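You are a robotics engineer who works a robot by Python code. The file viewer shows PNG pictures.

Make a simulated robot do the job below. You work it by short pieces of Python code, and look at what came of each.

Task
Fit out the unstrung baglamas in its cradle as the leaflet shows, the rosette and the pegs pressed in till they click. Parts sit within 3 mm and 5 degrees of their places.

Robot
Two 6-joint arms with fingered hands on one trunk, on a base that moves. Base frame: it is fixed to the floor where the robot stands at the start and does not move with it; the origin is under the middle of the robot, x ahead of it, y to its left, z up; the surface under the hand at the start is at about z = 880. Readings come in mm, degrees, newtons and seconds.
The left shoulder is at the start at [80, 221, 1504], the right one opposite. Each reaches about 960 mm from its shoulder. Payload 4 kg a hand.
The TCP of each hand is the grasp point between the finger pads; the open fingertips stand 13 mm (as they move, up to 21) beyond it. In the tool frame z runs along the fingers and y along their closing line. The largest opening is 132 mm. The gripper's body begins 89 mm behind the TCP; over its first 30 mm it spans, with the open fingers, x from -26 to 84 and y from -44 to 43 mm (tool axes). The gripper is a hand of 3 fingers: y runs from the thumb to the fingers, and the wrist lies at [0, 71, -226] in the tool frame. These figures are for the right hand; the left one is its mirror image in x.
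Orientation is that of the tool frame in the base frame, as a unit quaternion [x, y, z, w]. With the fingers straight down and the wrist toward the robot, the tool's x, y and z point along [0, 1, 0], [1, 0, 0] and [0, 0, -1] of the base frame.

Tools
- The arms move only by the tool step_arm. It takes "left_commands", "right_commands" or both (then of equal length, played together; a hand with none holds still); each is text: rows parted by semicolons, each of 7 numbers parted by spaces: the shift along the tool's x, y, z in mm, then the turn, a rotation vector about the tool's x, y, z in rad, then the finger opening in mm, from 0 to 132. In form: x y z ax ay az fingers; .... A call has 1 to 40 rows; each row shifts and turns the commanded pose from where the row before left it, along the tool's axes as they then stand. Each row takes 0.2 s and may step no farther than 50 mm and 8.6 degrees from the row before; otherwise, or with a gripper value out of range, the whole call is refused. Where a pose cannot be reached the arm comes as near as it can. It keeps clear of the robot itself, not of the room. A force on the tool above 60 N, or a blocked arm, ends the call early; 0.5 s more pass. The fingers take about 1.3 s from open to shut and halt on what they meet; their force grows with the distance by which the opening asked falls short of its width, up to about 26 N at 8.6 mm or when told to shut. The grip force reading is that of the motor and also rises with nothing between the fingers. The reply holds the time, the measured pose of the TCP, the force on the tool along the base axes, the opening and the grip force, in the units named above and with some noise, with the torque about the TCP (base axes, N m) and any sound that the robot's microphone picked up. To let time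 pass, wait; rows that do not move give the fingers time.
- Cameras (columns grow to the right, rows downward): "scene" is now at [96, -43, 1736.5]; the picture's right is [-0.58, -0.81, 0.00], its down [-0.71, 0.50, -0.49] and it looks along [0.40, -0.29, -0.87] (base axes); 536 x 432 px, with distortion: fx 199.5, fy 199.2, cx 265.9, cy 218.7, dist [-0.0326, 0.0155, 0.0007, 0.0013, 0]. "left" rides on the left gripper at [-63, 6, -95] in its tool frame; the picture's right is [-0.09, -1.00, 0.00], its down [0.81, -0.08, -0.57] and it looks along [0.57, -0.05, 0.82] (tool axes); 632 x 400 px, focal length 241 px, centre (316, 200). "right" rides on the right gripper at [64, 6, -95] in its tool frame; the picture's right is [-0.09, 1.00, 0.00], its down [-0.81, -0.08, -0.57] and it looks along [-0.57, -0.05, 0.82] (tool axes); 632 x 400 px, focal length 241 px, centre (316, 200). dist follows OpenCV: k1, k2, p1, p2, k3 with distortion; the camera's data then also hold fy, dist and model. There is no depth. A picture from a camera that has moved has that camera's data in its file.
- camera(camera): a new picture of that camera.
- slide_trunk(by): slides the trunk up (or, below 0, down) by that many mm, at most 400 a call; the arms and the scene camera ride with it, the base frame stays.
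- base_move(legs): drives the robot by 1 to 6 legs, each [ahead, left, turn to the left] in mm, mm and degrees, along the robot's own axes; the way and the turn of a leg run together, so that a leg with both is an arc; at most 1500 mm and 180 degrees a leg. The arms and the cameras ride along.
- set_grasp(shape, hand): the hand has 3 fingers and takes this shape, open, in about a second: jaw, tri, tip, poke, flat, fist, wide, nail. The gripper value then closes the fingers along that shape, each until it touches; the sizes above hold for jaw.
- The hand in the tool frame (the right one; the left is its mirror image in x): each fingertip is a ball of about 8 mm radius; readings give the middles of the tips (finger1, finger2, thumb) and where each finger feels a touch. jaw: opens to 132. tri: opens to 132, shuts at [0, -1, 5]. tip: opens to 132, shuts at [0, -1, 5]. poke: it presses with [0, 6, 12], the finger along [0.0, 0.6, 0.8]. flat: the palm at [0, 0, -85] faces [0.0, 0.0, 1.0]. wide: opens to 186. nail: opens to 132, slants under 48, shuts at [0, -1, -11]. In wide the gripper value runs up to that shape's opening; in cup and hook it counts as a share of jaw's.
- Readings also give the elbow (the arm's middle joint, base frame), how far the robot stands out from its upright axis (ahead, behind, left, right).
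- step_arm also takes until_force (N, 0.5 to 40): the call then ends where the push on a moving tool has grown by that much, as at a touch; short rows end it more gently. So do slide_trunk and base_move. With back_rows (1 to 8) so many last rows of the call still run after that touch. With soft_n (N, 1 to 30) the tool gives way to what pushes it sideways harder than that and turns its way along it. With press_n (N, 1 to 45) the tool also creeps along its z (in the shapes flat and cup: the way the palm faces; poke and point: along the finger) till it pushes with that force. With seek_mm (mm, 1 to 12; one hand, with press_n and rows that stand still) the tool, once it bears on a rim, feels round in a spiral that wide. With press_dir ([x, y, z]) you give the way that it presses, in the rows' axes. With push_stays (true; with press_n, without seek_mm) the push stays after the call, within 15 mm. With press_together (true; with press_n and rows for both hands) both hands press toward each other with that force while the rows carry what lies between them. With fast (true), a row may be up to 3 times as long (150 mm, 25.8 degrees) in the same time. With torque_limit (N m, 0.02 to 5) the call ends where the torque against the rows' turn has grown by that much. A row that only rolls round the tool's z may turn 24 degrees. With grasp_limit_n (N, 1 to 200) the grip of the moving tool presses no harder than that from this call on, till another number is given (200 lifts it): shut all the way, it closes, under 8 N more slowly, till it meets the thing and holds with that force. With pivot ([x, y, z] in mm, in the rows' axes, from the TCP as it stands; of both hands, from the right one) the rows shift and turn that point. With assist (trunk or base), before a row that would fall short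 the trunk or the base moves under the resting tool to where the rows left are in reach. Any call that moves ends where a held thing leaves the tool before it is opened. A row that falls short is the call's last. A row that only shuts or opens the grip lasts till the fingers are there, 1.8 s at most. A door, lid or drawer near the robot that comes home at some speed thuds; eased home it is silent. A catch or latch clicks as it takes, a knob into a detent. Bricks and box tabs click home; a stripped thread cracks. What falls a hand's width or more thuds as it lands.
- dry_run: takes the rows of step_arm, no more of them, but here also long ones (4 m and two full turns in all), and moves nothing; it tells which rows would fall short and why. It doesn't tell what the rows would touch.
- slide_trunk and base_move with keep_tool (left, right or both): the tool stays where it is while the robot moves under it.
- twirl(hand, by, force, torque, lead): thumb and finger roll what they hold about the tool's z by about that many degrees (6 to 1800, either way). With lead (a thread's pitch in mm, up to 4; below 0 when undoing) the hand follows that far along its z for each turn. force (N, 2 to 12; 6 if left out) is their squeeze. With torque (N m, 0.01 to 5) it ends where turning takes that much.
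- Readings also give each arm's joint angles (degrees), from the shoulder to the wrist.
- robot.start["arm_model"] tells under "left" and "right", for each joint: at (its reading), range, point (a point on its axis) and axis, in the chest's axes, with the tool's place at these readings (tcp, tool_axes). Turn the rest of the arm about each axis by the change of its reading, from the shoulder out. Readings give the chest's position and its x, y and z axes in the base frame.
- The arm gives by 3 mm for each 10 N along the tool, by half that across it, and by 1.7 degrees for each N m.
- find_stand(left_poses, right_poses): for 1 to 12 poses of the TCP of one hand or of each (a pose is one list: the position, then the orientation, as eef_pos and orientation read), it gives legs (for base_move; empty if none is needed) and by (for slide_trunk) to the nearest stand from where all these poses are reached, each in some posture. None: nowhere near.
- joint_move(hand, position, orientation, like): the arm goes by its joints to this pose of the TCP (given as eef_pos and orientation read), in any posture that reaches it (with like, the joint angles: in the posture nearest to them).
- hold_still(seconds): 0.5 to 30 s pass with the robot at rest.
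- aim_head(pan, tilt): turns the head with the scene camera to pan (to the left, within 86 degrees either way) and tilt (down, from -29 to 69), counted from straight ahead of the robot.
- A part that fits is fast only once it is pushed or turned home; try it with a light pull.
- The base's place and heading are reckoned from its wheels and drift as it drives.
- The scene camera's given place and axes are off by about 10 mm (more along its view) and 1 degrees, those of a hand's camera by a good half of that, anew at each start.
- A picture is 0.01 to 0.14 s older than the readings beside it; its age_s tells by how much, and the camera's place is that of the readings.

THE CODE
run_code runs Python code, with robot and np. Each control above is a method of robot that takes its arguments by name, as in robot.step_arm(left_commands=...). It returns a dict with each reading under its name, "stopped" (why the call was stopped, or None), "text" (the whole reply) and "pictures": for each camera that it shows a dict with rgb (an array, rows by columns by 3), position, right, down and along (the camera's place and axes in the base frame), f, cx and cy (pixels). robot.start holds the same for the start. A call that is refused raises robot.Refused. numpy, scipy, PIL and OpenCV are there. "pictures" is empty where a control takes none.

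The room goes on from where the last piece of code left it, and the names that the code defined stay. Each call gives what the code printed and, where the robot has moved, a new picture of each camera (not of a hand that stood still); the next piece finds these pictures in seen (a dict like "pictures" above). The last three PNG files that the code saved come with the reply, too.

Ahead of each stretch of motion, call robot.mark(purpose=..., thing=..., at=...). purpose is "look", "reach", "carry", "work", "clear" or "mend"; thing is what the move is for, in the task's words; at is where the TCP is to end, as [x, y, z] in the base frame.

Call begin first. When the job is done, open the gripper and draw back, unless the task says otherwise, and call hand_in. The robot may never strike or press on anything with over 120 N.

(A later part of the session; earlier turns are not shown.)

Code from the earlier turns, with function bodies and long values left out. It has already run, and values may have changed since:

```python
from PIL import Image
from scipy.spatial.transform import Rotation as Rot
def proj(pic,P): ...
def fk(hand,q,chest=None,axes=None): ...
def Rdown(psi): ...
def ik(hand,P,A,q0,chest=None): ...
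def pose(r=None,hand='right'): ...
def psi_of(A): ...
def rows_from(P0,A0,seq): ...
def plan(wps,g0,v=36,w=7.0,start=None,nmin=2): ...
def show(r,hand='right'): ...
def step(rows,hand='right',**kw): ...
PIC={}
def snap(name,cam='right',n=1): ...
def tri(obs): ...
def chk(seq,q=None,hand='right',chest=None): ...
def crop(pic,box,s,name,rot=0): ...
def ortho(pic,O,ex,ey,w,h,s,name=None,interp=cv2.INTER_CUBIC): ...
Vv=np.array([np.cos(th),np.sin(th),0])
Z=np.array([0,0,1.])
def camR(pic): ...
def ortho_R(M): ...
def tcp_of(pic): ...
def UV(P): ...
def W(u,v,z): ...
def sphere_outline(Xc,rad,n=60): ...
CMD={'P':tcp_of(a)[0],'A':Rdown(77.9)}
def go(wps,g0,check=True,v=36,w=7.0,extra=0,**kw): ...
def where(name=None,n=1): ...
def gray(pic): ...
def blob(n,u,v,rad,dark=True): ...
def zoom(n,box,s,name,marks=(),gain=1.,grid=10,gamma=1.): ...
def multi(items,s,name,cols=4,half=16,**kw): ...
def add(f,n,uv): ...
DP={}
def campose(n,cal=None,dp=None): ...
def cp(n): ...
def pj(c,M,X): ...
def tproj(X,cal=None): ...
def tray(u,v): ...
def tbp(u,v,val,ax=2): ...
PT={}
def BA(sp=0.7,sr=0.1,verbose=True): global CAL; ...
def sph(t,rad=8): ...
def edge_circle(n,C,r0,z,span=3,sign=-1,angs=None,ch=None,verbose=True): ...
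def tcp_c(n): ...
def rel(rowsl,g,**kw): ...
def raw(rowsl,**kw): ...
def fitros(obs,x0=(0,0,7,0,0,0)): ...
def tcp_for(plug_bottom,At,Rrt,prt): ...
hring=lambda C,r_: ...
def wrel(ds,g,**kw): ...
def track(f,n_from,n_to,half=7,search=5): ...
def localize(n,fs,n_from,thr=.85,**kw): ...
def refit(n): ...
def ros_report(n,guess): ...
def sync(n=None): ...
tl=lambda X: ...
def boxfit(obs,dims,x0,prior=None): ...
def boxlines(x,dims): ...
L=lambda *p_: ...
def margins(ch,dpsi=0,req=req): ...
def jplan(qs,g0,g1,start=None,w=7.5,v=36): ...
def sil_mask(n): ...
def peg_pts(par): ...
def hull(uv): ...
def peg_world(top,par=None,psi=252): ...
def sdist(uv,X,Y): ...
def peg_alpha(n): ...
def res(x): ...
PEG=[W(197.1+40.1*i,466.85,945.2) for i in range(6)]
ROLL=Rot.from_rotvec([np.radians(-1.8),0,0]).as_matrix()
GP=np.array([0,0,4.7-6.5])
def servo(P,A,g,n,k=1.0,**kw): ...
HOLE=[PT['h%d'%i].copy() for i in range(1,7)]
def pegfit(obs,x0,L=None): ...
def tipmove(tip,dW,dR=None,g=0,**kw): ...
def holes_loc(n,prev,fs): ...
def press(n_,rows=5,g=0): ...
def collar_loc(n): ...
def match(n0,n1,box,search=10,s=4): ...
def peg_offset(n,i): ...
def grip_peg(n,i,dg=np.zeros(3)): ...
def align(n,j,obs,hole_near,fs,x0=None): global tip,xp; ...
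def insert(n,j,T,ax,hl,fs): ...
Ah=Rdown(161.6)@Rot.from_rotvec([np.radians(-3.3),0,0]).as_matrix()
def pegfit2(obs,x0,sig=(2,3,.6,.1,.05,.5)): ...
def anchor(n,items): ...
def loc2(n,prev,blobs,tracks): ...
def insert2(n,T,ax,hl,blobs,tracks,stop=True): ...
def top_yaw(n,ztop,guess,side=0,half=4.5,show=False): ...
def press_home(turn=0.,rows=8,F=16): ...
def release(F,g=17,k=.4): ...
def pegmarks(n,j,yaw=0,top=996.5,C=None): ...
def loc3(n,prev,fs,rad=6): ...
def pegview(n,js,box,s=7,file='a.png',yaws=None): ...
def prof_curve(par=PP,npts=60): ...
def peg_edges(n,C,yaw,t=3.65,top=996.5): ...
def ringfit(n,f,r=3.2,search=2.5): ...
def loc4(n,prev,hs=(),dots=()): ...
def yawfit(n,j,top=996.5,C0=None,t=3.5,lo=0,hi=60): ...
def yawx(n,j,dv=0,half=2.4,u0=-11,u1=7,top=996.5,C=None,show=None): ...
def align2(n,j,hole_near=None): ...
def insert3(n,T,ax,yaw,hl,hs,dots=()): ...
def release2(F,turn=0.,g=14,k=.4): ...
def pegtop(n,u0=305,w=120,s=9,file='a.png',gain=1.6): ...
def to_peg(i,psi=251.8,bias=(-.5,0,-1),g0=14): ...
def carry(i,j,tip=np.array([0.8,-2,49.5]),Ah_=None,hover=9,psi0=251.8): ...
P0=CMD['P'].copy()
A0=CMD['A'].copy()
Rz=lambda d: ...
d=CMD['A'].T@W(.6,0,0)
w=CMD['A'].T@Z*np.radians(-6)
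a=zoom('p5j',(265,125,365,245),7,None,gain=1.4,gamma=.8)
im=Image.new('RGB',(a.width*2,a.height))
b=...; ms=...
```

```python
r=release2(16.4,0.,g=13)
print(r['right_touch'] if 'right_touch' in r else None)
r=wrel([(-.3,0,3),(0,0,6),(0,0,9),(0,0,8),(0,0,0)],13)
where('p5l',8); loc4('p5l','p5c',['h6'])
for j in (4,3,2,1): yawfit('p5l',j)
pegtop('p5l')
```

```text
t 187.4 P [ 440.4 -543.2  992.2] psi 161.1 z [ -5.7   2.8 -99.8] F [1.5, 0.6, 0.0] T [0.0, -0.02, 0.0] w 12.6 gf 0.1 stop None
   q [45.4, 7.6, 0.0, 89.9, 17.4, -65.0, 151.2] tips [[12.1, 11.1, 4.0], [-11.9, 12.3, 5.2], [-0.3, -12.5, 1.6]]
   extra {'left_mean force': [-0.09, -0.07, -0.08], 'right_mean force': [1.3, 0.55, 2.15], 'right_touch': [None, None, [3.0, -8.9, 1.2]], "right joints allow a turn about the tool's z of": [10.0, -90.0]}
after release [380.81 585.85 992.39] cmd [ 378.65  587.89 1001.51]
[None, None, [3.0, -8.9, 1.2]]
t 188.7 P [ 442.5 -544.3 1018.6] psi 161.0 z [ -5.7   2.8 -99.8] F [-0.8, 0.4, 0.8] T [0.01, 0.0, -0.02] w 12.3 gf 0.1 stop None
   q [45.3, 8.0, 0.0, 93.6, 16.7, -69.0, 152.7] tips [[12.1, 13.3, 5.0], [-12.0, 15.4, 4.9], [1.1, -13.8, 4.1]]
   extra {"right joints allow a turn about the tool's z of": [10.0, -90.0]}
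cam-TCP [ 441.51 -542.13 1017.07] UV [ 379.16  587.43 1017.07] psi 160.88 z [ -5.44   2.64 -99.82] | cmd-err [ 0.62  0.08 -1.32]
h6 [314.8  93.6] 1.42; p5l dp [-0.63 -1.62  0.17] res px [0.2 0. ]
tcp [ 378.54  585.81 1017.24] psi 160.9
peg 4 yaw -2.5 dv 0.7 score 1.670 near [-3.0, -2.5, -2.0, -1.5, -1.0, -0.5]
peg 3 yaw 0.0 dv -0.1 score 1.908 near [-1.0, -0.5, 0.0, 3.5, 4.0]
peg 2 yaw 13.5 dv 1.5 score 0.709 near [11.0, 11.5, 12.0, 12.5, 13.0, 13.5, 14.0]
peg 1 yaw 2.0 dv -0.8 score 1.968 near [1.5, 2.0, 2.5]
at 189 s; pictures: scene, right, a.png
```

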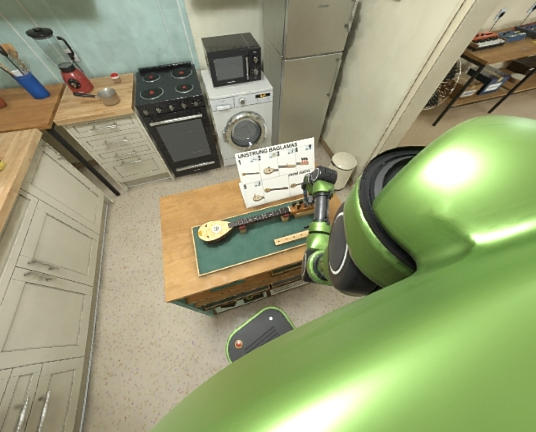

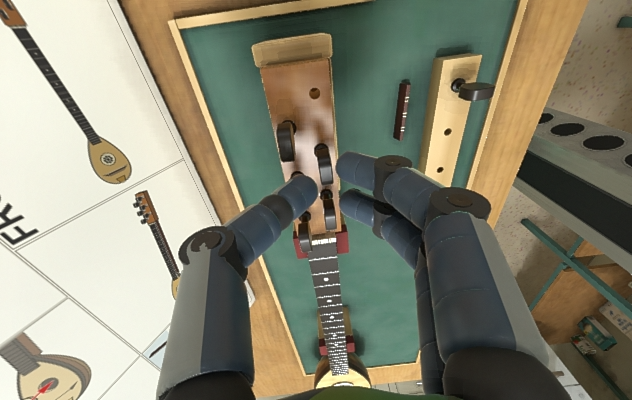

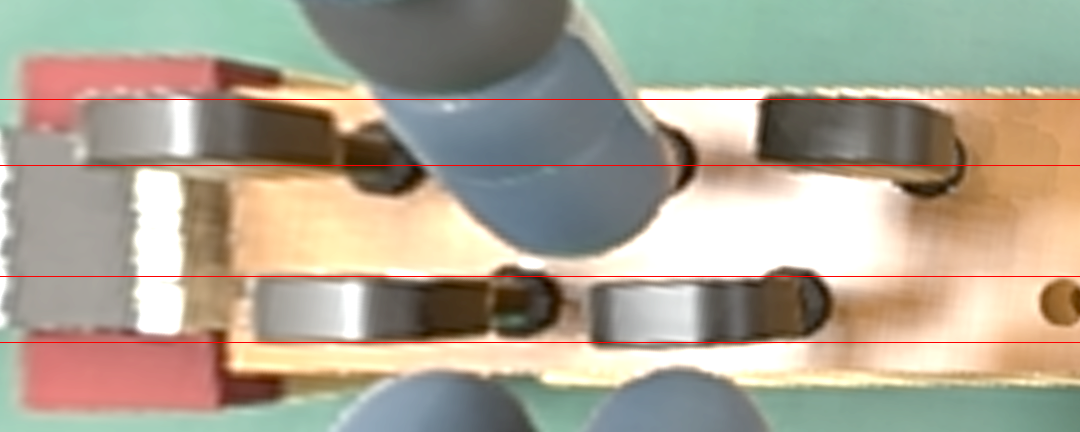

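```python
for psi in (251.8,249,246):
    Ag_=Rdown(psi)@ROLL; tg=PEG[5]-Ag_@GP; pu=UV(CMD['P']); tu=UV(tg)
    wps=[(W(pu[0]+.05*(tu[0]-pu[0]),pu[1]-12,1023),Rdown(166)@ROLL,17),(W(pu[0]+.4*(tu[0]-pu[0]),pu[1]-55,1018),Rdown(192)@ROLL,17),(W(tu[0],tu[1]+8,985),Rdown(226)@ROLL,17),(W(tu[0],tu[1],964),Rdown(psi-9)@ROLL,17),(W(tu[0],tu[1],952),Rdown(psi-2)@ROLL,17),(tg,Ag_,17),
         (tg+[0,0,10],Rdown(psi-3)@ROLL,0),(tg+[0,0,25],Rdown(psi-10)@ROLL,0),(W(tu[0]+1,tu[1]+22,1008),Rdown(220)@ROLL,0)]
    rows,seq=plan(wps,13,v=26,w=7.8,start=(CMD['P'],CMD['A'])); o=chk(seq); print(psi,np.round(o[:,5],1))
```

```text
min [  45.57    3.19    0.     82.51   18.68 -112.35   57.13] max [ 59.61   6.82   0.    97.84  38.91 -69.48 149.08] end [  58.53    4.49    0.     95.59   38.91 -103.17   89.62]
251.8 [ -69.5  -71.8  -75.8  -80.2  -85.   -89.9  -94.6  -99.2 -103.2 -106.8 -109.9 -112.1 -112.3 -111.6 -109.6 -106.7 -104.3 -103.2]
min [  45.52    3.25    0.     82.16   18.56 -111.18   58.15] max [ 59.69   6.86   0.    97.84  38.91 -69.45 149.26] end [  58.53    4.48    0.     95.59   38.91 -103.17   89.62]
249 [ -69.4  -71.6  -75.4  -79.6  -84.   -88.7  -93.3  -97.8 -101.8 -105.4 -108.3 -110.5 -111.2 -110.6 -108.8 -106.3 -104.2 -103.2]
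min [  45.53    3.33    0.     85.18   18.58 -110.     64.04] max [ 59.79   6.85   0.    97.84  38.91 -69.45 149.22] end [  58.53    4.48    0.     95.59   38.91 -103.17   89.62]
246 [ -69.5  -71.7  -75.5  -79.7  -84.3  -89.   -93.7  -98.1 -102.2 -105.6 -108.  -110.  -109.7 -108.1 -105.9 -104.  -103.2]
at 189 s; pictures: none, as the robot has not moved
```

```python
psi=251.8; Ag_=Rdown(psi)@ROLL; tg=PEG[5]-Ag_@GP+W(0,-.6,0); pu=UV(CMD['P']); tu=UV(tg)
robot.mark(purpose='reach',thing='peg',at=list(tg))
wps=[(W(pu[0]+.05*(tu[0]-pu[0]),pu[1]-12,1023),Rdown(166)@ROLL,17),(W(pu[0]+.4*(tu[0]-pu[0]),pu[1]-55,1018),Rdown(192)@ROLL,17),(W(tu[0],tu[1]+8,985),Rdown(228)@ROLL,17),(W(tu[0],tu[1],964),Rdown(psi-7)@ROLL,17),(W(tu[0],tu[1],952),Rdown(psi-1)@ROLL,17),(tg,Ag_,17)]
r=go(wps,13,v=26,w=7.8,extra=2)
where('p6a',6); X=peg_offset('p6a',5)
multi_=[zoom(n,(295,140,365,220),7,None,gain=1.6,gamma=.8) for n in('p6a','p4b','p2b')]
im=Image.new('RGB',(1470,560))
for k in range(3): im.paste(multi_[k],(490*k,0))
im.save('a.png')
```

```text
min [  45.56    3.36    0.     81.75   18.67 -113.25   55.65] max [ 59.53   7.     0.    97.85  38.69 -69.48 149.1 ] end [  58.47    7.      0.     81.75   30.71 -112.49   55.65]
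t 192.2 P [ 320.8 -524.3  942.1] psi -108.5 z [  -0.9   -2.9 -100. ] F [-0.5, 0.4, 0.3] T [-0.02, 0.03, 0.0] w 17.7 gf 0.1 stop None
   q [59.1, 7.0, 0.0, 81.9, 30.9, -112.7, 55.4] tips [[11.9, 15.9, 5.1], [-12.1, 16.4, 6.4], [-0.4, -18.0, 3.7]]
   extra {'left_mean force': [-0.3, -0.07, -0.12], 'right_mean force': [0.13, 0.02, -0.46], "right joints allow a turn about the tool's z of": [110.0, 0.0]}
cam-TCP [ 320.9  -522.74  942.32] UV [398.   466.73 942.32] psi -108.53 z [ -0.7   -2.85 -99.96] | cmd-err [ 0.35 -0.47 -1.09]
peg top in tool [-0.42 -1.2  -2.89] score 0.95 by pose [ 0.12 -0.31 -2.89]
at 192 s; pictures: scene, right, a.png
```

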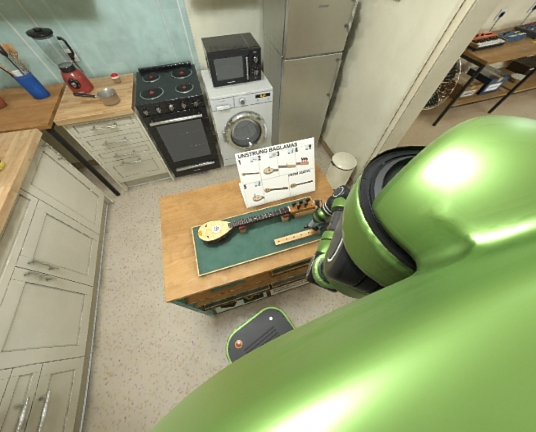

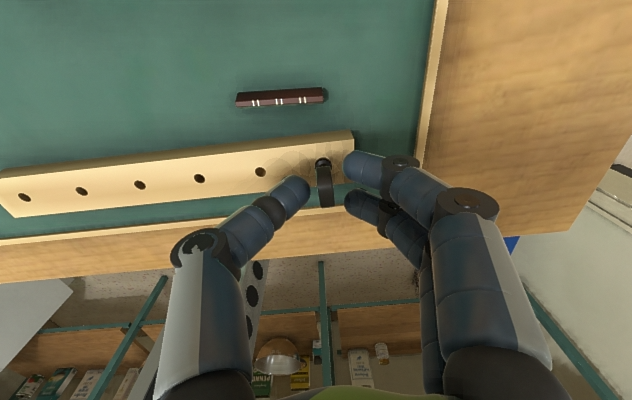

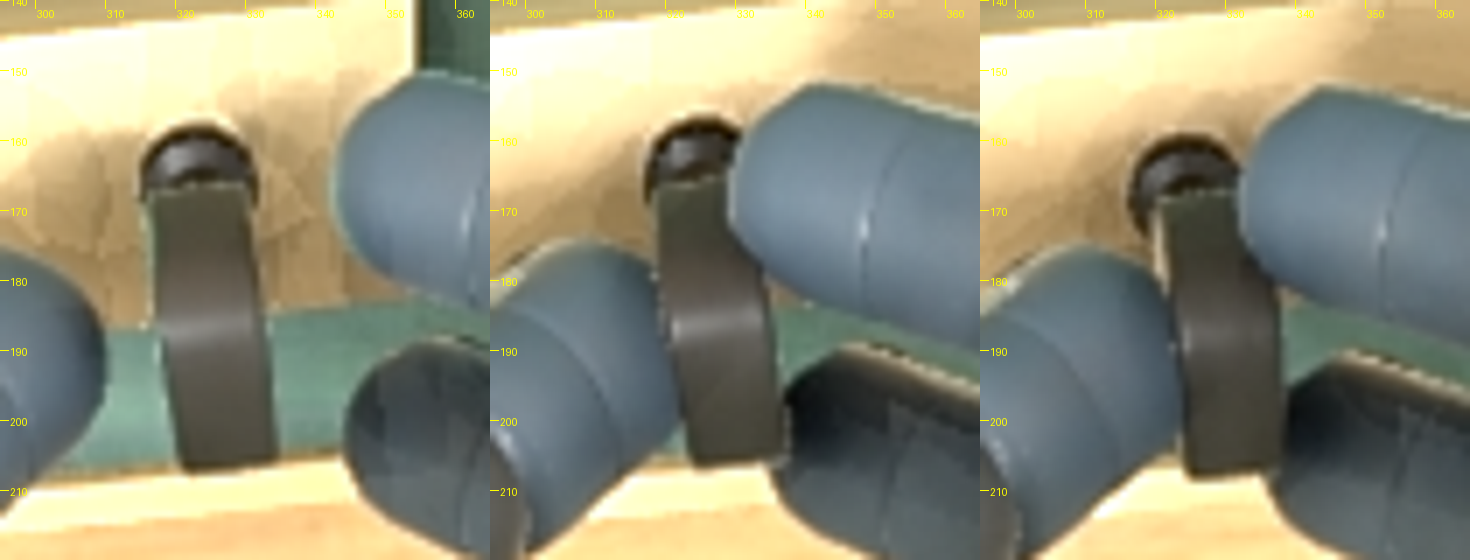

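```python
r=raw([(0,-.6,0,0,0,0,14),(0,-.2,0,0,0,0,11),(0,0,0,0,0,0,8),(0,0,0,0,0,0,0),(0,0,0,0,0,0,0)],grasp_limit_n=10)
where('p6b',6); X=peg_offset('p6b',5)
multi_=[zoom(n,(295,140,365,220),7,None,gain=1.6,gamma=.8) for n in('p6b','p4b','p2b')]
im=Image.new('RGB',(1470,560))
for k in range(3): im.paste(multi_[k],(490*k,0))
im.save('b.png')
if r['right_grip force'] >6 if 'right_grip force' in r else True:
    P=CMD['P'].copy(); tip0=np.array([0,-2.3,48]); tg=HOLE[5]+W(0,1.0,9)-Ah@tip0; pu=UV(P); tu=UV(tg)
    wps=[(P+[0,0,10],Rdown(249)@ROLL,0),(P+[0,0,25],Rdown(242)@ROLL,0),(W(pu[0]+1,pu[1]+22,1008),Rdown(220)@ROLL,0),(W(pu[0]+.9*(tu[0]-pu[0]),tu[1]-45,1032),Rdown(180)@ROLL,0),(tg,Ah,0)]
    robot.mark(purpose='carry',thing='peg',at=list(tg-[0,0,24]))
    r=go(wps,0,v=24,w=7.5,extra=2)
    where('p6c',8); DP['p6c']=DP['p5l'].copy()
    zoom('p6c',(305,136,345,210),14,'a.png',gain=1.3,gamma=.8,grid=5,marks=[pj(*campose('p6c'),hring(HOLE[5],3.2))])
```

```text
t 194.5 P [ 321.4 -522.1  943.4] psi -108.6 z [  -0.9   -2.9 -100. ] F [-0.3, 1.1, -0.7] T [-0.04, -0.01, 0.0] w 7.3 gf 10.2 stop None
   q [59.1, 6.8, 0.0, 82.2, 30.9, -112.8, 55.5] tips [[11.9, 10.1, 5.3], [-12.0, 9.8, 4.8], [-0.4, -11.1, 2.9]]
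   extra {'left_mean force': [0.28, -0.18, -0.3], 'right_mean force': [-0.63, 0.06, -0.02], 'right_touch': [[10.9, 3.0, 4.0], [-8.1, 4.0, 4.1], [0.7, -4.1, 2.6]], "right joints allow a turn about the tool's z of": [110.0, 0.0]}
cam-TCP [ 320.61 -522.1   942.56] UV [397.47 466.25 942.56] psi -108.57 z [ -0.82  -2.96 -99.95] | cmd-err [-0.19 -0.59 -0.82]
peg top in tool [ 0.41 -1.4  -2.64] score 0.80 by pose [ 0.6   0.2  -2.64]
min [  48.92    4.49    0.     84.     18.93 -112.92   58.69] max [ 59.59  10.75   0.    98.32  38.96 -69.3  147.79] end [ 48.92  10.75   0.    90.17  18.93 -69.3  147.79]
t 198.2 P [ 428.4 -578.8 1019.7] psi 161.5 z [ -4.8   2.2 -99.9] F [-1.1, -0.5, 0.6] T [0.0, -0.01, -0.02] w 6.9 gf 10.1 stop None
   q [49.7, 10.4, 0.0, 90.5, 19.9, -69.5, 147.1] tips [[11.9, 10.1, 5.3], [-12.0, 9.8, 4.8], [-0.4, -11.1, 2.9]]
   extra {'left_mean force': [0.17, -0.01, -0.2], 'right_mean force': [0.41, -0.42, -0.03], 'right_touch': [[11.3, 3.2, 4.4], [-8.7, 5.6, 4.3], [-0.5, -3.3, 3.0]], "right joints allow a turn about the tool's z of": [20.0, -90.0]}
cam-TCP [ 428.38 -577.14 1017.25] UV [ 416.52  585.76 1017.25] psi 161.57 z [ -5.05   2.4  -99.84] | cmd-err [-1.14 -0.13 -2.5 ]
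at 198 s; pictures: scene, right, b.png, a.png
```

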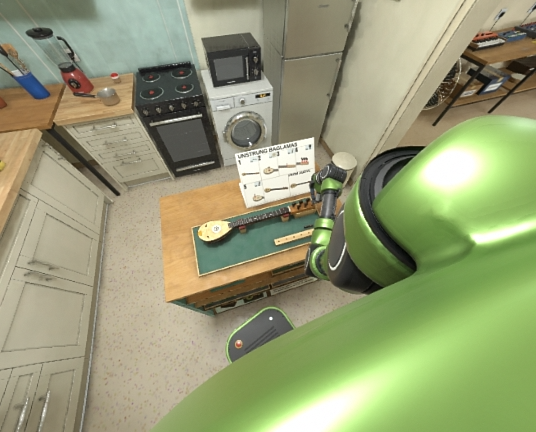

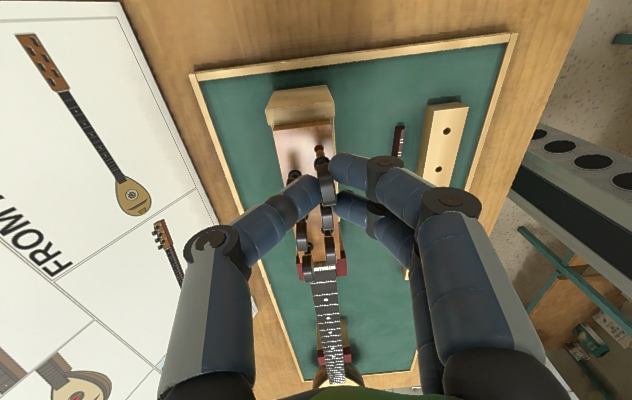

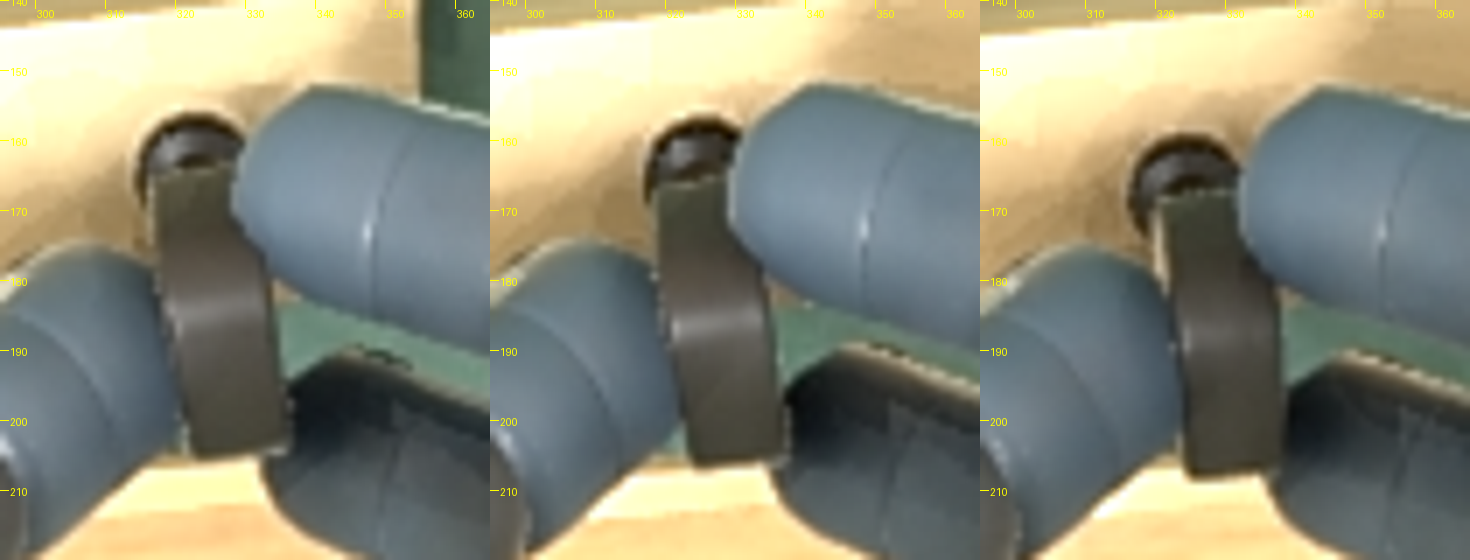

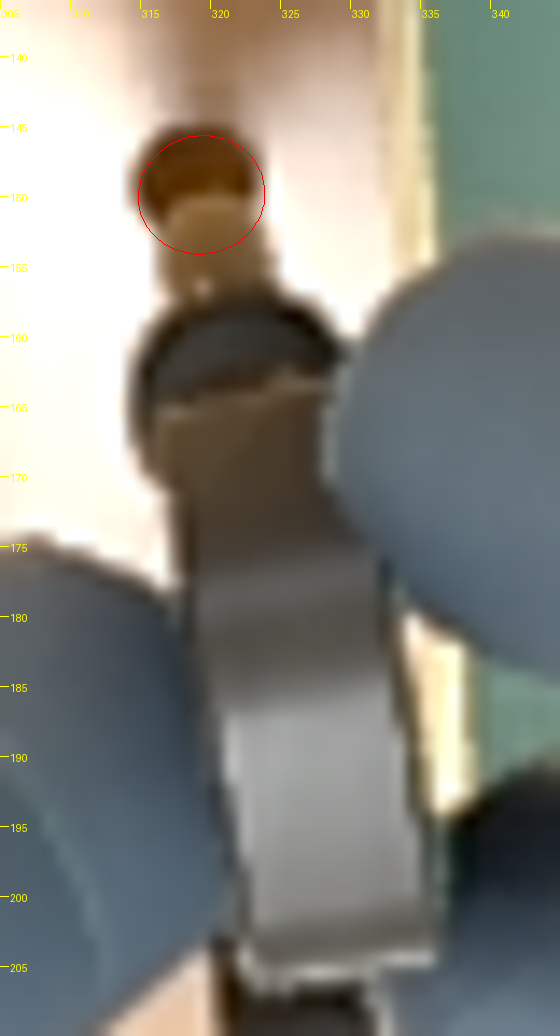

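```python
add('h6','p6c',(318.9,149.1)); refit('p6c')
xp,tip=pegfit2([(329.1,204.6),(322.6,164.2),(321.8,156.7),(320.1,149.9),(327.0,186.0)],np.array([.4,0,-2.3,0.05,0,-0.05]))
T,ax,yaw,hl=align2('p6c',5,(318.9,144.8))
print({f:(pj(*campose('p6c'),PT[f])) for f in('eNR','eFR','dotA','dotB')})
zoom('p6c',(260,75,350,175),9,'a.png',gain=1.2,marks=[pj(*campose('p6c'),PT[f]) for f in('eNR','eFR')]+[pj(*campose('p6c'),hring(HOLE[5],3.2))])
```

```text
p6c dp [-1.06 -1.75  0.5 ] res px [0.2 0.1]
top [ 1.15 -0.27 -2.68] rot [ 3.76 -0.2  -2.66] tip [ 0.9  -3.56 47.42] res [ 0.1 -0.2  0.5  1.  -0.2 -0.5  0.   0.2 -0.4 -0.4]
hole seen [416.14 585.17 962.7 ]
tip [416.02 584.9  970.2 ] axis [ -1.21   0.94 -99.99] yaw 2.2 hole map [416.04 585.33 962.7 ]
{'eNR': array([[329.43, 123.4 ]]), 'eFR': array([[270.51, 130.56]]), 'dotA': array([[325.15, 299.15]]), 'dotB': array([[327.56, 317.54]])}
at 198 s; pictures: a.png
```

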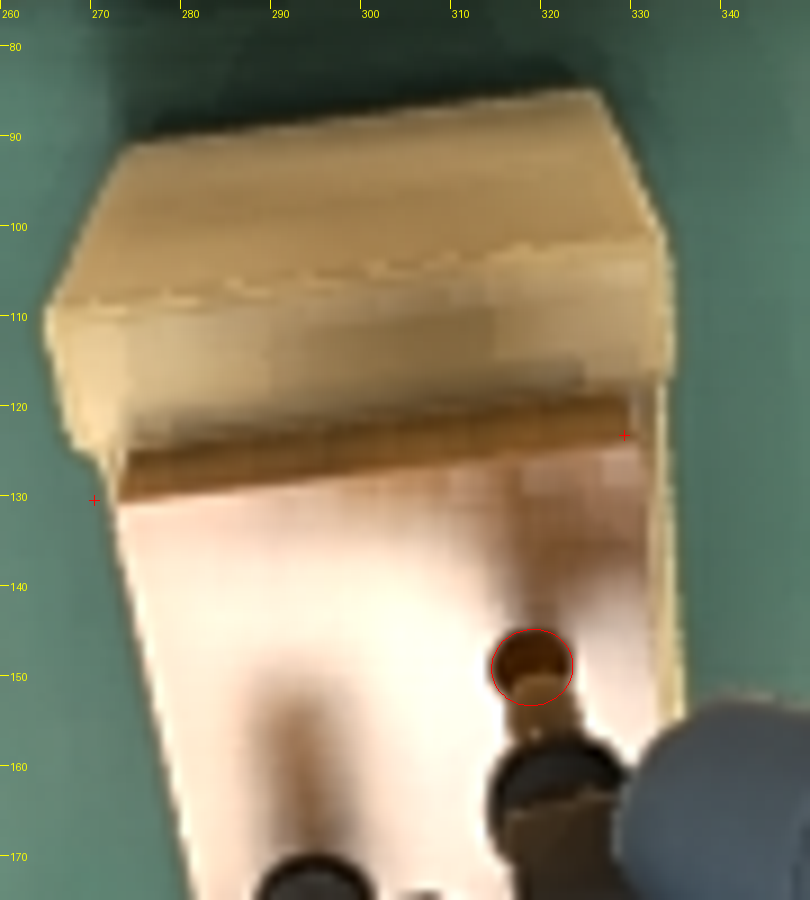

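```python
r=tipmove(tip,hl+[0,0,2.2]-T,np.cross(ax,-Z)*.5-Z*np.radians(2.5),v=3,extra=2)
where('p6c2',8); DP['p6c2']=DP['p6c'].copy(); P,A=tcp_c('p6c2'); print(UV(P),UV(P+A@tip))
a=zoom('p6c2',(305,136,345,176),14,None,gain=1.3,gamma=.8,grid=5); b=zoom('p6c2',(305,136,345,176),14,None,gain=1.3,gamma=.8,grid=5,marks=[pj(*campose('p6c2'),hring(HOLE[5],3.2))])
im=Image.new('RGB',(a.width*2,a.height)); im.paste(a,(0,0)); im.paste(b,(a.width,0)); im.save('a.png')
```

```text
min [ 48.38  10.58   0.    89.56  16.95 -69.   148.29] max [ 48.84  10.69   0.    90.09  18.56 -67.7  150.53] end [ 48.38  10.58   0.    89.56  16.95 -67.7  150.53]
t 199.5 P [ 429.1 -579.3 1013.4] psi 159.0 z [ -5.7   1.6 -99.8] F [0.6, 0.4, -1.0] T [-0.03, 0.0, 0.0] w 7.2 gf 10.1 stop None
   q [49.1, 10.2, 0.0, 90.0, 17.6, -67.8, 150.0] tips [[11.9, 10.1, 5.3], [-12.0, 9.8, 4.8], [-0.4, -11.1, 2.9]]
   extra {'left_mean force': [0.3, 0.04, 0.14], 'right_mean force': [-0.1, 0.29, -0.09], 'right_touch': [[11.2, 3.2, 3.3], [-8.1, 5.2, 3.8], [0.4, -3.8, 3.5]], "right joints allow a turn about the tool's z of": [10.0, -90.0]}
cam-TCP [ 428.23 -577.26 1013.21] UV [ 416.67  585.66 1013.21] psi 158.98 z [ -5.61   1.97 -99.82] | cmd-err [-1.96 -0.29 -1.24]
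[ 415.61  583.91 1013.71] [416.61 584.56 966.16]
at 200 s; pictures: scene, right, a.png
```

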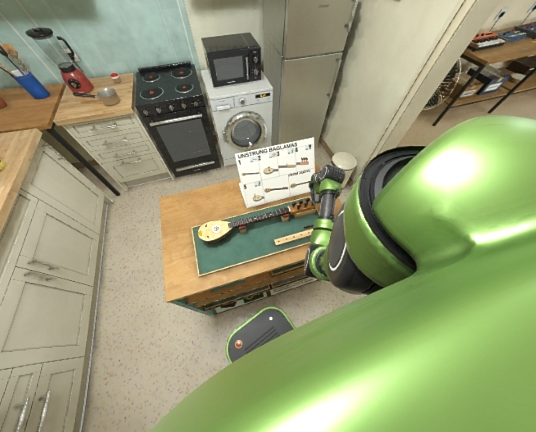

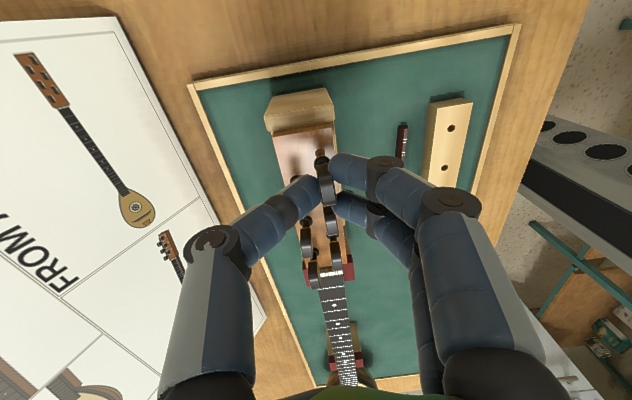

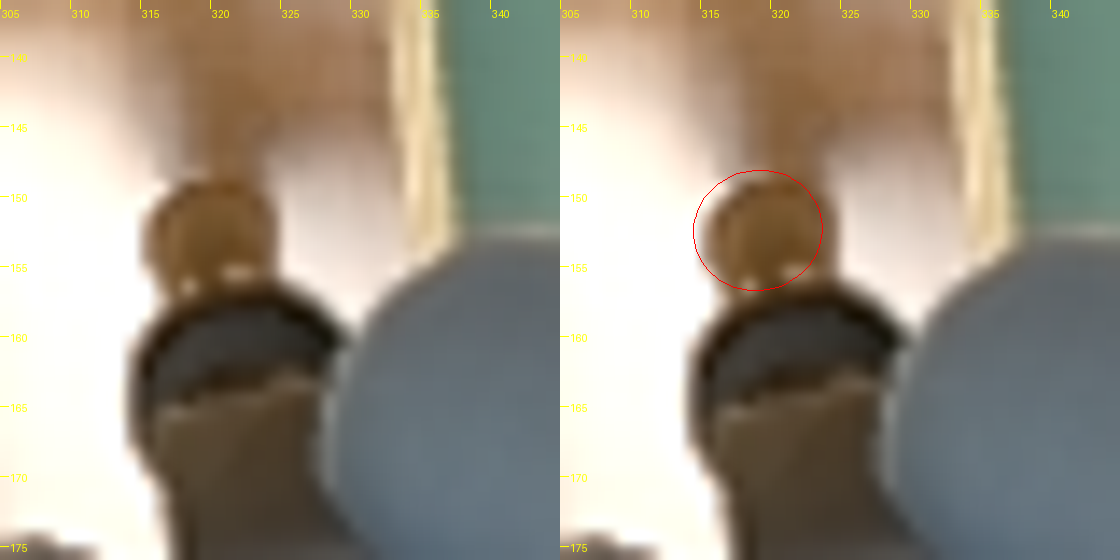

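```python
robot.mark(purpose='work',thing='peg',at=list(CMD['P']-[0,0,20]))
r=wrel([(-.6,.2,-1),(0,0,-1.5),(0,0,-2),(0,0,-3),(0,0,-3),(0,0,-2.5)],0,until_force=5)
where('p6d',8); DP['p6d']=DP['p6c'].copy(); P,A=tcp_c('p6d'); print(UV(P),UV(P+A@tip))
zoom('p6d',(265,115,375,235),8,'a.png',gain=1.3,gamma=.8,grid=10)
```

```text
t 201.3 P [ 430.4 -578.4 1002.2] psi 159.0 z [ -5.7   1.6 -99.8] F [0.2, 0.1, 1.7] T [0.02, -0.03, -0.04] w 7.3 gf 10.4 stop None
   q [48.9, 10.2, 0.0, 88.0, 17.7, -65.9, 149.5] tips [[11.8, 9.5, 4.2], [-12.2, 9.3, 4.4], [-0.4, -11.1, 2.9]]
   extra {'right_touch': [[11.0, 2.5, 3.7], [-7.6, 4.5, 4.0], [-0.2, -4.5, 3.3]], "right joints allow a turn about the tool's z of": [10.0, -90.0]}
cam-TCP [ 430.75 -577.52 1000.32] UV [ 416.14  588.13 1000.32] psi 158.94 z [ -5.62   1.82 -99.83] | cmd-err [ 0.18 -1.05 -1.13]
[ 415.08  586.38 1000.81] [416.15 587.05 953.27]
at 201 s; pictures: scene, right, a.png
```

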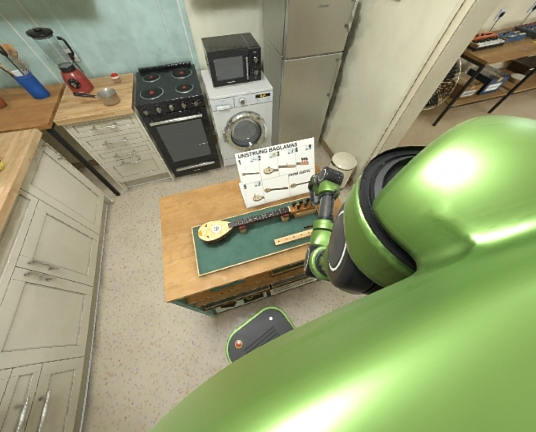

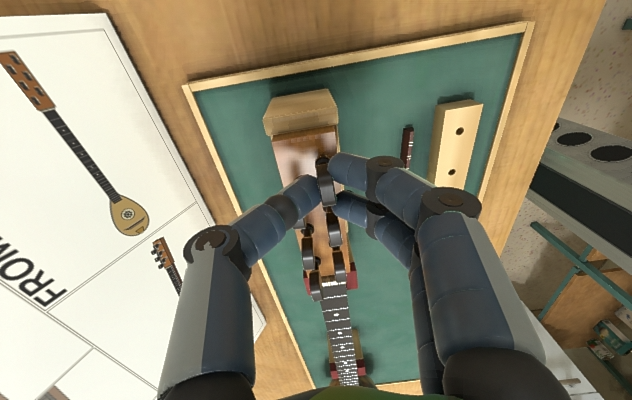

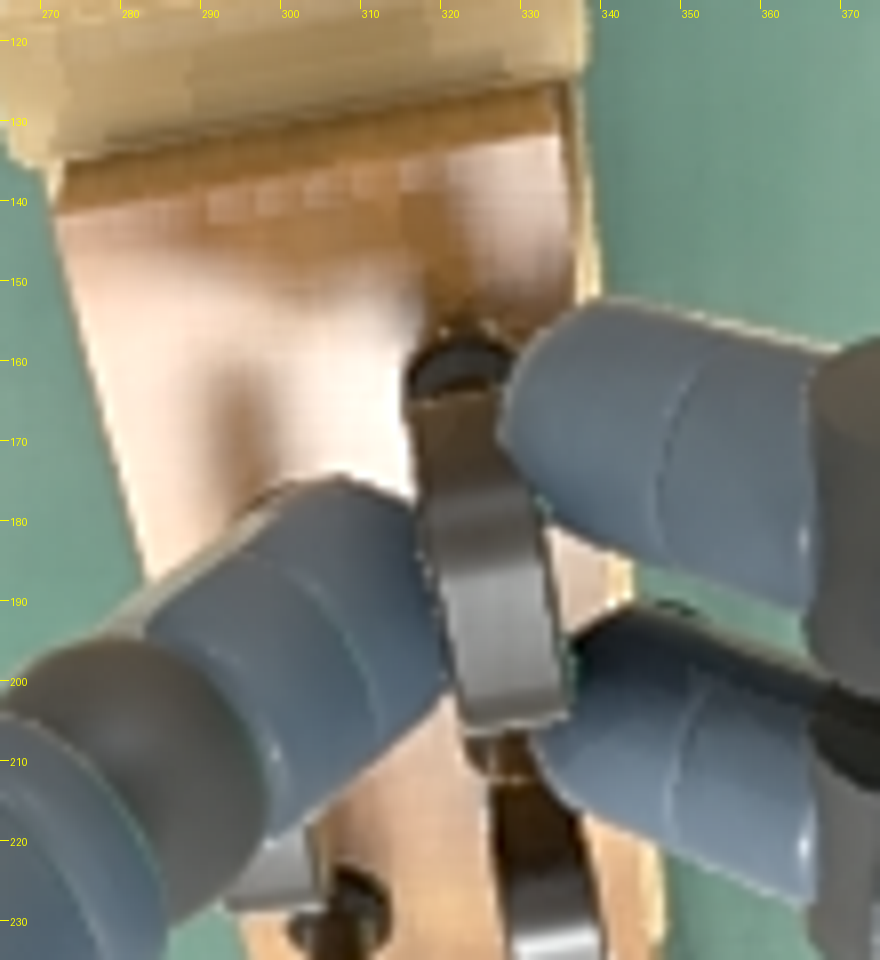

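```python
d=CMD['A'].T@W(1.3,-.3,0.3); w=CMD['A'].T@Z*np.radians(2)
r=raw([(0,0,0,0,0,0,13),(0,0,0,0,0,0,13),(0,0,0,0,0,0,13),tuple(d)+tuple(w)+(13,),(0,0,0,0,0,0,10),(0,0,0,0,0,0,0),(0,0,0,0,0,0,0)],grasp_limit_n=11)
where('p6e',8); DP['p6e']=DP['p6c'].copy(); P,A=tcp_c('p6e'); print(UV(P))
multi_=[zoom(n,(295,140,365,220),7,None,gain=1.4,gamma=.8) for n in('p6e','p6d','p5j')]
im=Image.new('RGB',(1470,560))
for k in range(3): im.paste(multi_[k],(490*k,0))
im.save('a.png')
```

```text
t 203.8 P [ 429.4 -579.6 1002.2] psi 161.1 z [ -6.    1.6 -99.8] F [0.2, -0.3, 0.5] T [0.03, 0.01, 0.03] w 11.0 gf 11.3 stop None
   q [49.4, 10.4, 0.0, 87.7, 19.1, -66.6, 146.9] tips [[12.5, 10.1, 3.7], [-12.4, 10.8, 3.9], [0.3, -10.4, 2.6]]
   extra {'left_mean force': [0.1, -0.04, -0.15], 'right_mean force': [0.01, -0.06, -0.08], 'right_touch': [[10.1, 3.9, 3.0], [-10.5, 4.5, 4.0], [-0.4, -4.2, 3.6]], "right joints allow a turn about the tool's z of": [20.0, -90.0]}
cam-TCP [ 428.66 -579.2  1001.18] UV [ 418.39  586.66 1001.18] psi 161.10 z [ -5.85   1.6  -99.82] | cmd-err [-1.22 -1.6  -0.57]
[ 417.33  584.91 1001.67]
at 204 s; pictures: scene, right, a.png
```

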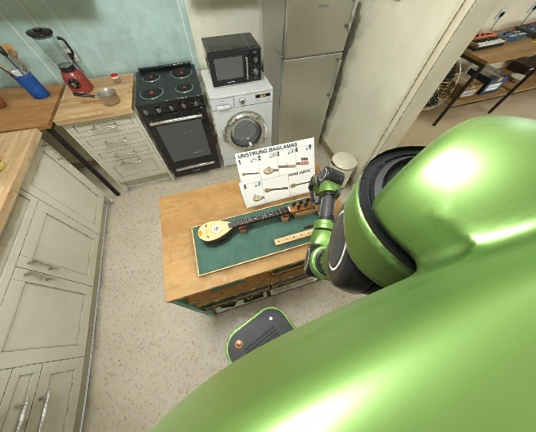

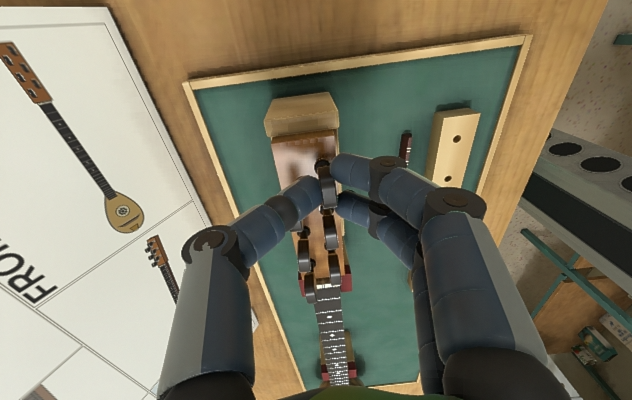

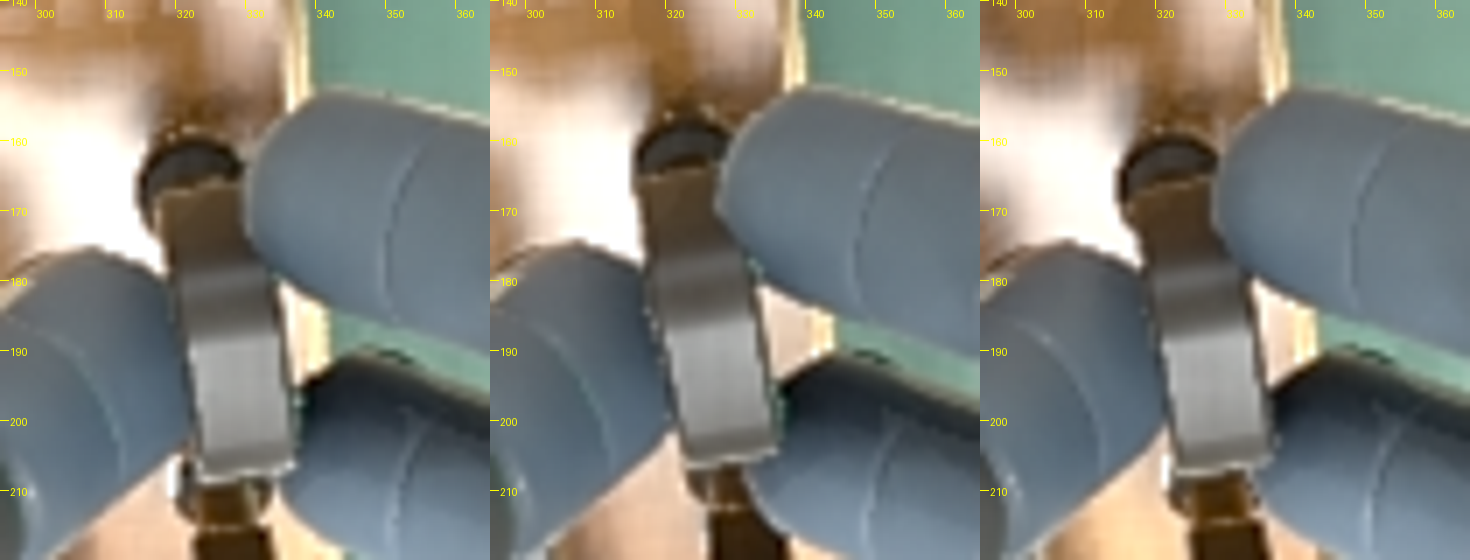

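```python
robot.mark(purpose='work',thing='peg',at=list(CMD['P']-[0,0,8]))
r=press_home(-0.5)
where('p6f',8); DP['p6f']=DP['p6c'].copy(); P,A=tcp_c('p6f'); print(UV(P))
ms=[]
for j in (5,3):
    b=yawfit('p6f',j); ms+=peg_edges('p6f',HOLE[j]+b[2]*Vv,b[1],b[3])
zoom('p6f',(275,125,375,310),6,'a.png',gain=1.4,gamma=.8,marks=ms)
```

```text
t 205.6 P [ 430.1 -579.5  992. ] psi 160.5 z [ -5.9   1.  -99.8] F [-1.9, 0.5, 13.7] T [0.04, 0.05, 0.0] w 11.3 gf 21.7 stop None
   q [49.1, 10.7, 0.0, 85.5, 18.9, -64.3, 146.9] tips [[12.2, 9.6, 3.5], [-11.7, 10.4, 3.3], [-0.1, -9.4, 0.9]]
   extra {'left_mean force': [-0.14, 0.07, -0.07], 'right_mean force': [-0.38, 0.45, 9.95], 'right_touch': [[9.8, 4.3, 3.7], [-9.1, 4.9, 2.4], [0.7, -2.4, 1.4]], "right joints allow a turn about the tool's z of": [20.0, -100.0], 'heard': 'snap'}
HEARD snap
cam-TCP [ 431.11 -578.22  991.8 ] UV [416.7  588.69 991.8 ] psi 160.52 z [ -5.66   1.13 -99.83] | cmd-err [ 1.24 -0.61 -9.95]
[415.64 586.95 992.29]
peg 5 yaw 2.0 dv 1.0 score 1.388 near [0.5, 1.0, 1.5, 2.0, 2.5, 3.0]
peg 3 yaw -1.5 dv 1.4 score 1.854 near [-1.5, -1.0]
at 206 s; pictures: scene, right, a.png
```

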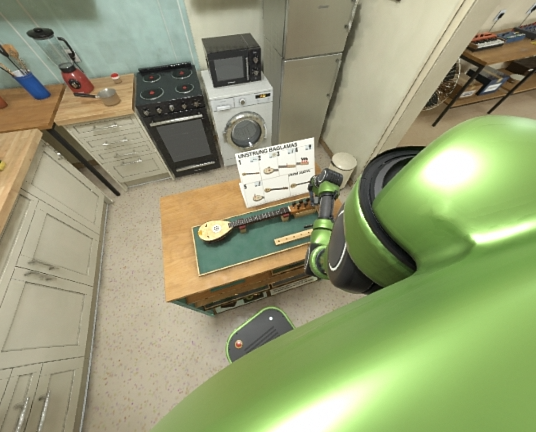

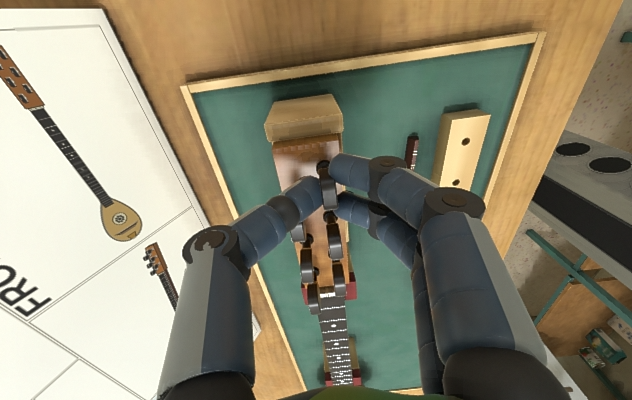

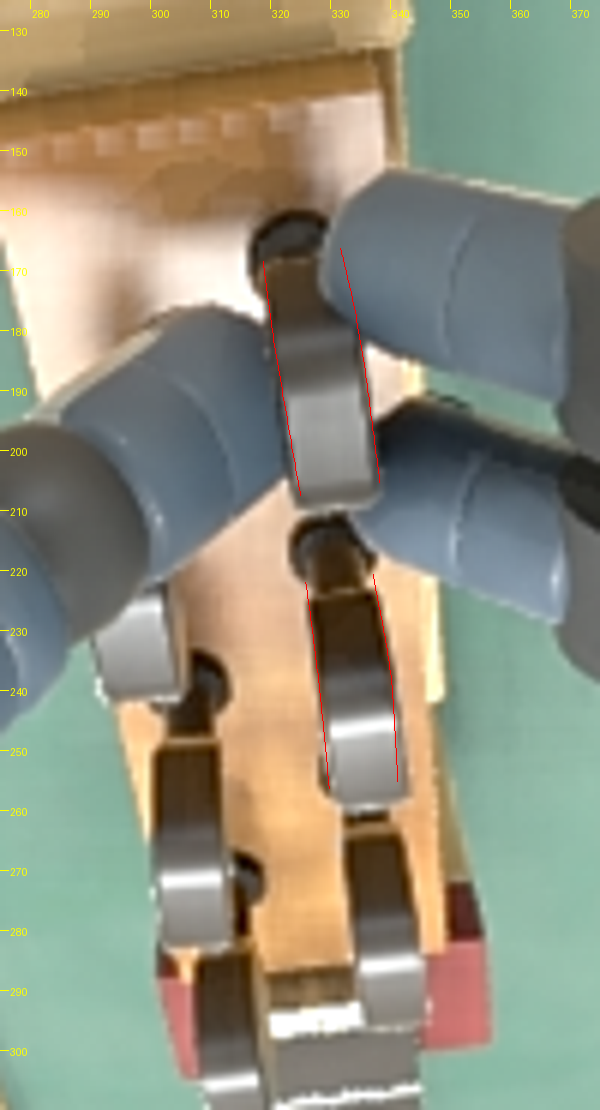

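```python
r=release2(13.7,-.5,g=15)
where('p6g',8)
ims=[]
for n in ['p4a','p5a','p6a','p4c','p5c','u3']:
    c=cp(n) if n in DP else PIC[n]
    if n not in DP: DP[n]=np.zeros(6)
    uv=pj(*campose(n),W(372,507,897))[0]; print(n,uv,UV(cp(n)['position']))
    x,y=int(uv[0]),int(uv[1])
    if n in('p4a','p5a','p6a'): box=(x-58,y-20,x+58,y+20)
    else: box=(x-20,y-48,x+20,y+48)
    ims.append(zoom(n,box,10 if n in('p4a','p5a','p6a') else 10,None,gain=1.9,gamma=.8))
o=Image.new('RGB',(1160,1200))
for k in range(3): o.paste(ims[k],(0,400*k))
o.save('a.png')
o=Image.new('RGB',(1200,960))
for k in range(3): o.paste(ims[3+k],(400*k,0))
o.save('b.png')
```

```text
t 207.3 P [ 429.5 -579.7  990.9] psi 160.0 z [ -5.8   2.3 -99.8] F [0.4, -0.6, 0.0] T [0.03, -0.02, -0.04] w 14.6 gf 0.0 stop None
   q [49.2, 10.4, 0.0, 85.9, 18.8, -64.8, 147.5] tips [[11.7, 12.5, 3.9], [-12.2, 11.4, 4.1], [-0.1, -12.1, 2.2]]
   extra {'left_mean force': [0.0, 0.22, -0.01], 'right_mean force': [0.46, -0.36, 2.08], 'right_touch': [None, None, [-0.4, -4.3, 3.3]], "right joints allow a turn about the tool's z of": [20.0, -100.0]}
after release [416.38 587.75 989.2 ] cmd [ 416.5   587.33 1001.75]
cam-TCP [ 430.31 -577.63  989.2 ] UV [416.38 587.75 989.2 ] psi 160.05 z [ -5.98   2.3  -99.79] | cmd-err [ 0.22 -0.01  0.  ]
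p4a [409.6   85.64] [ 316.26  538.6  1050.28]
p5a [346.07  93.57] [ 354.45  538.3  1045.98]
p6a [273.54  97.78] [ 396.71  536.16 1047.78]
p4c [403.48  74.65] [ 412.68  589.84 1126.23]
p5c [397.7  117.24] [ 449.62  588.88 1126.8 ]
u3 [439.62  87.9 ] [ 429.12  599.41 1101.11]
at 207 s; pictures: scene, right, a.png, b.png
```

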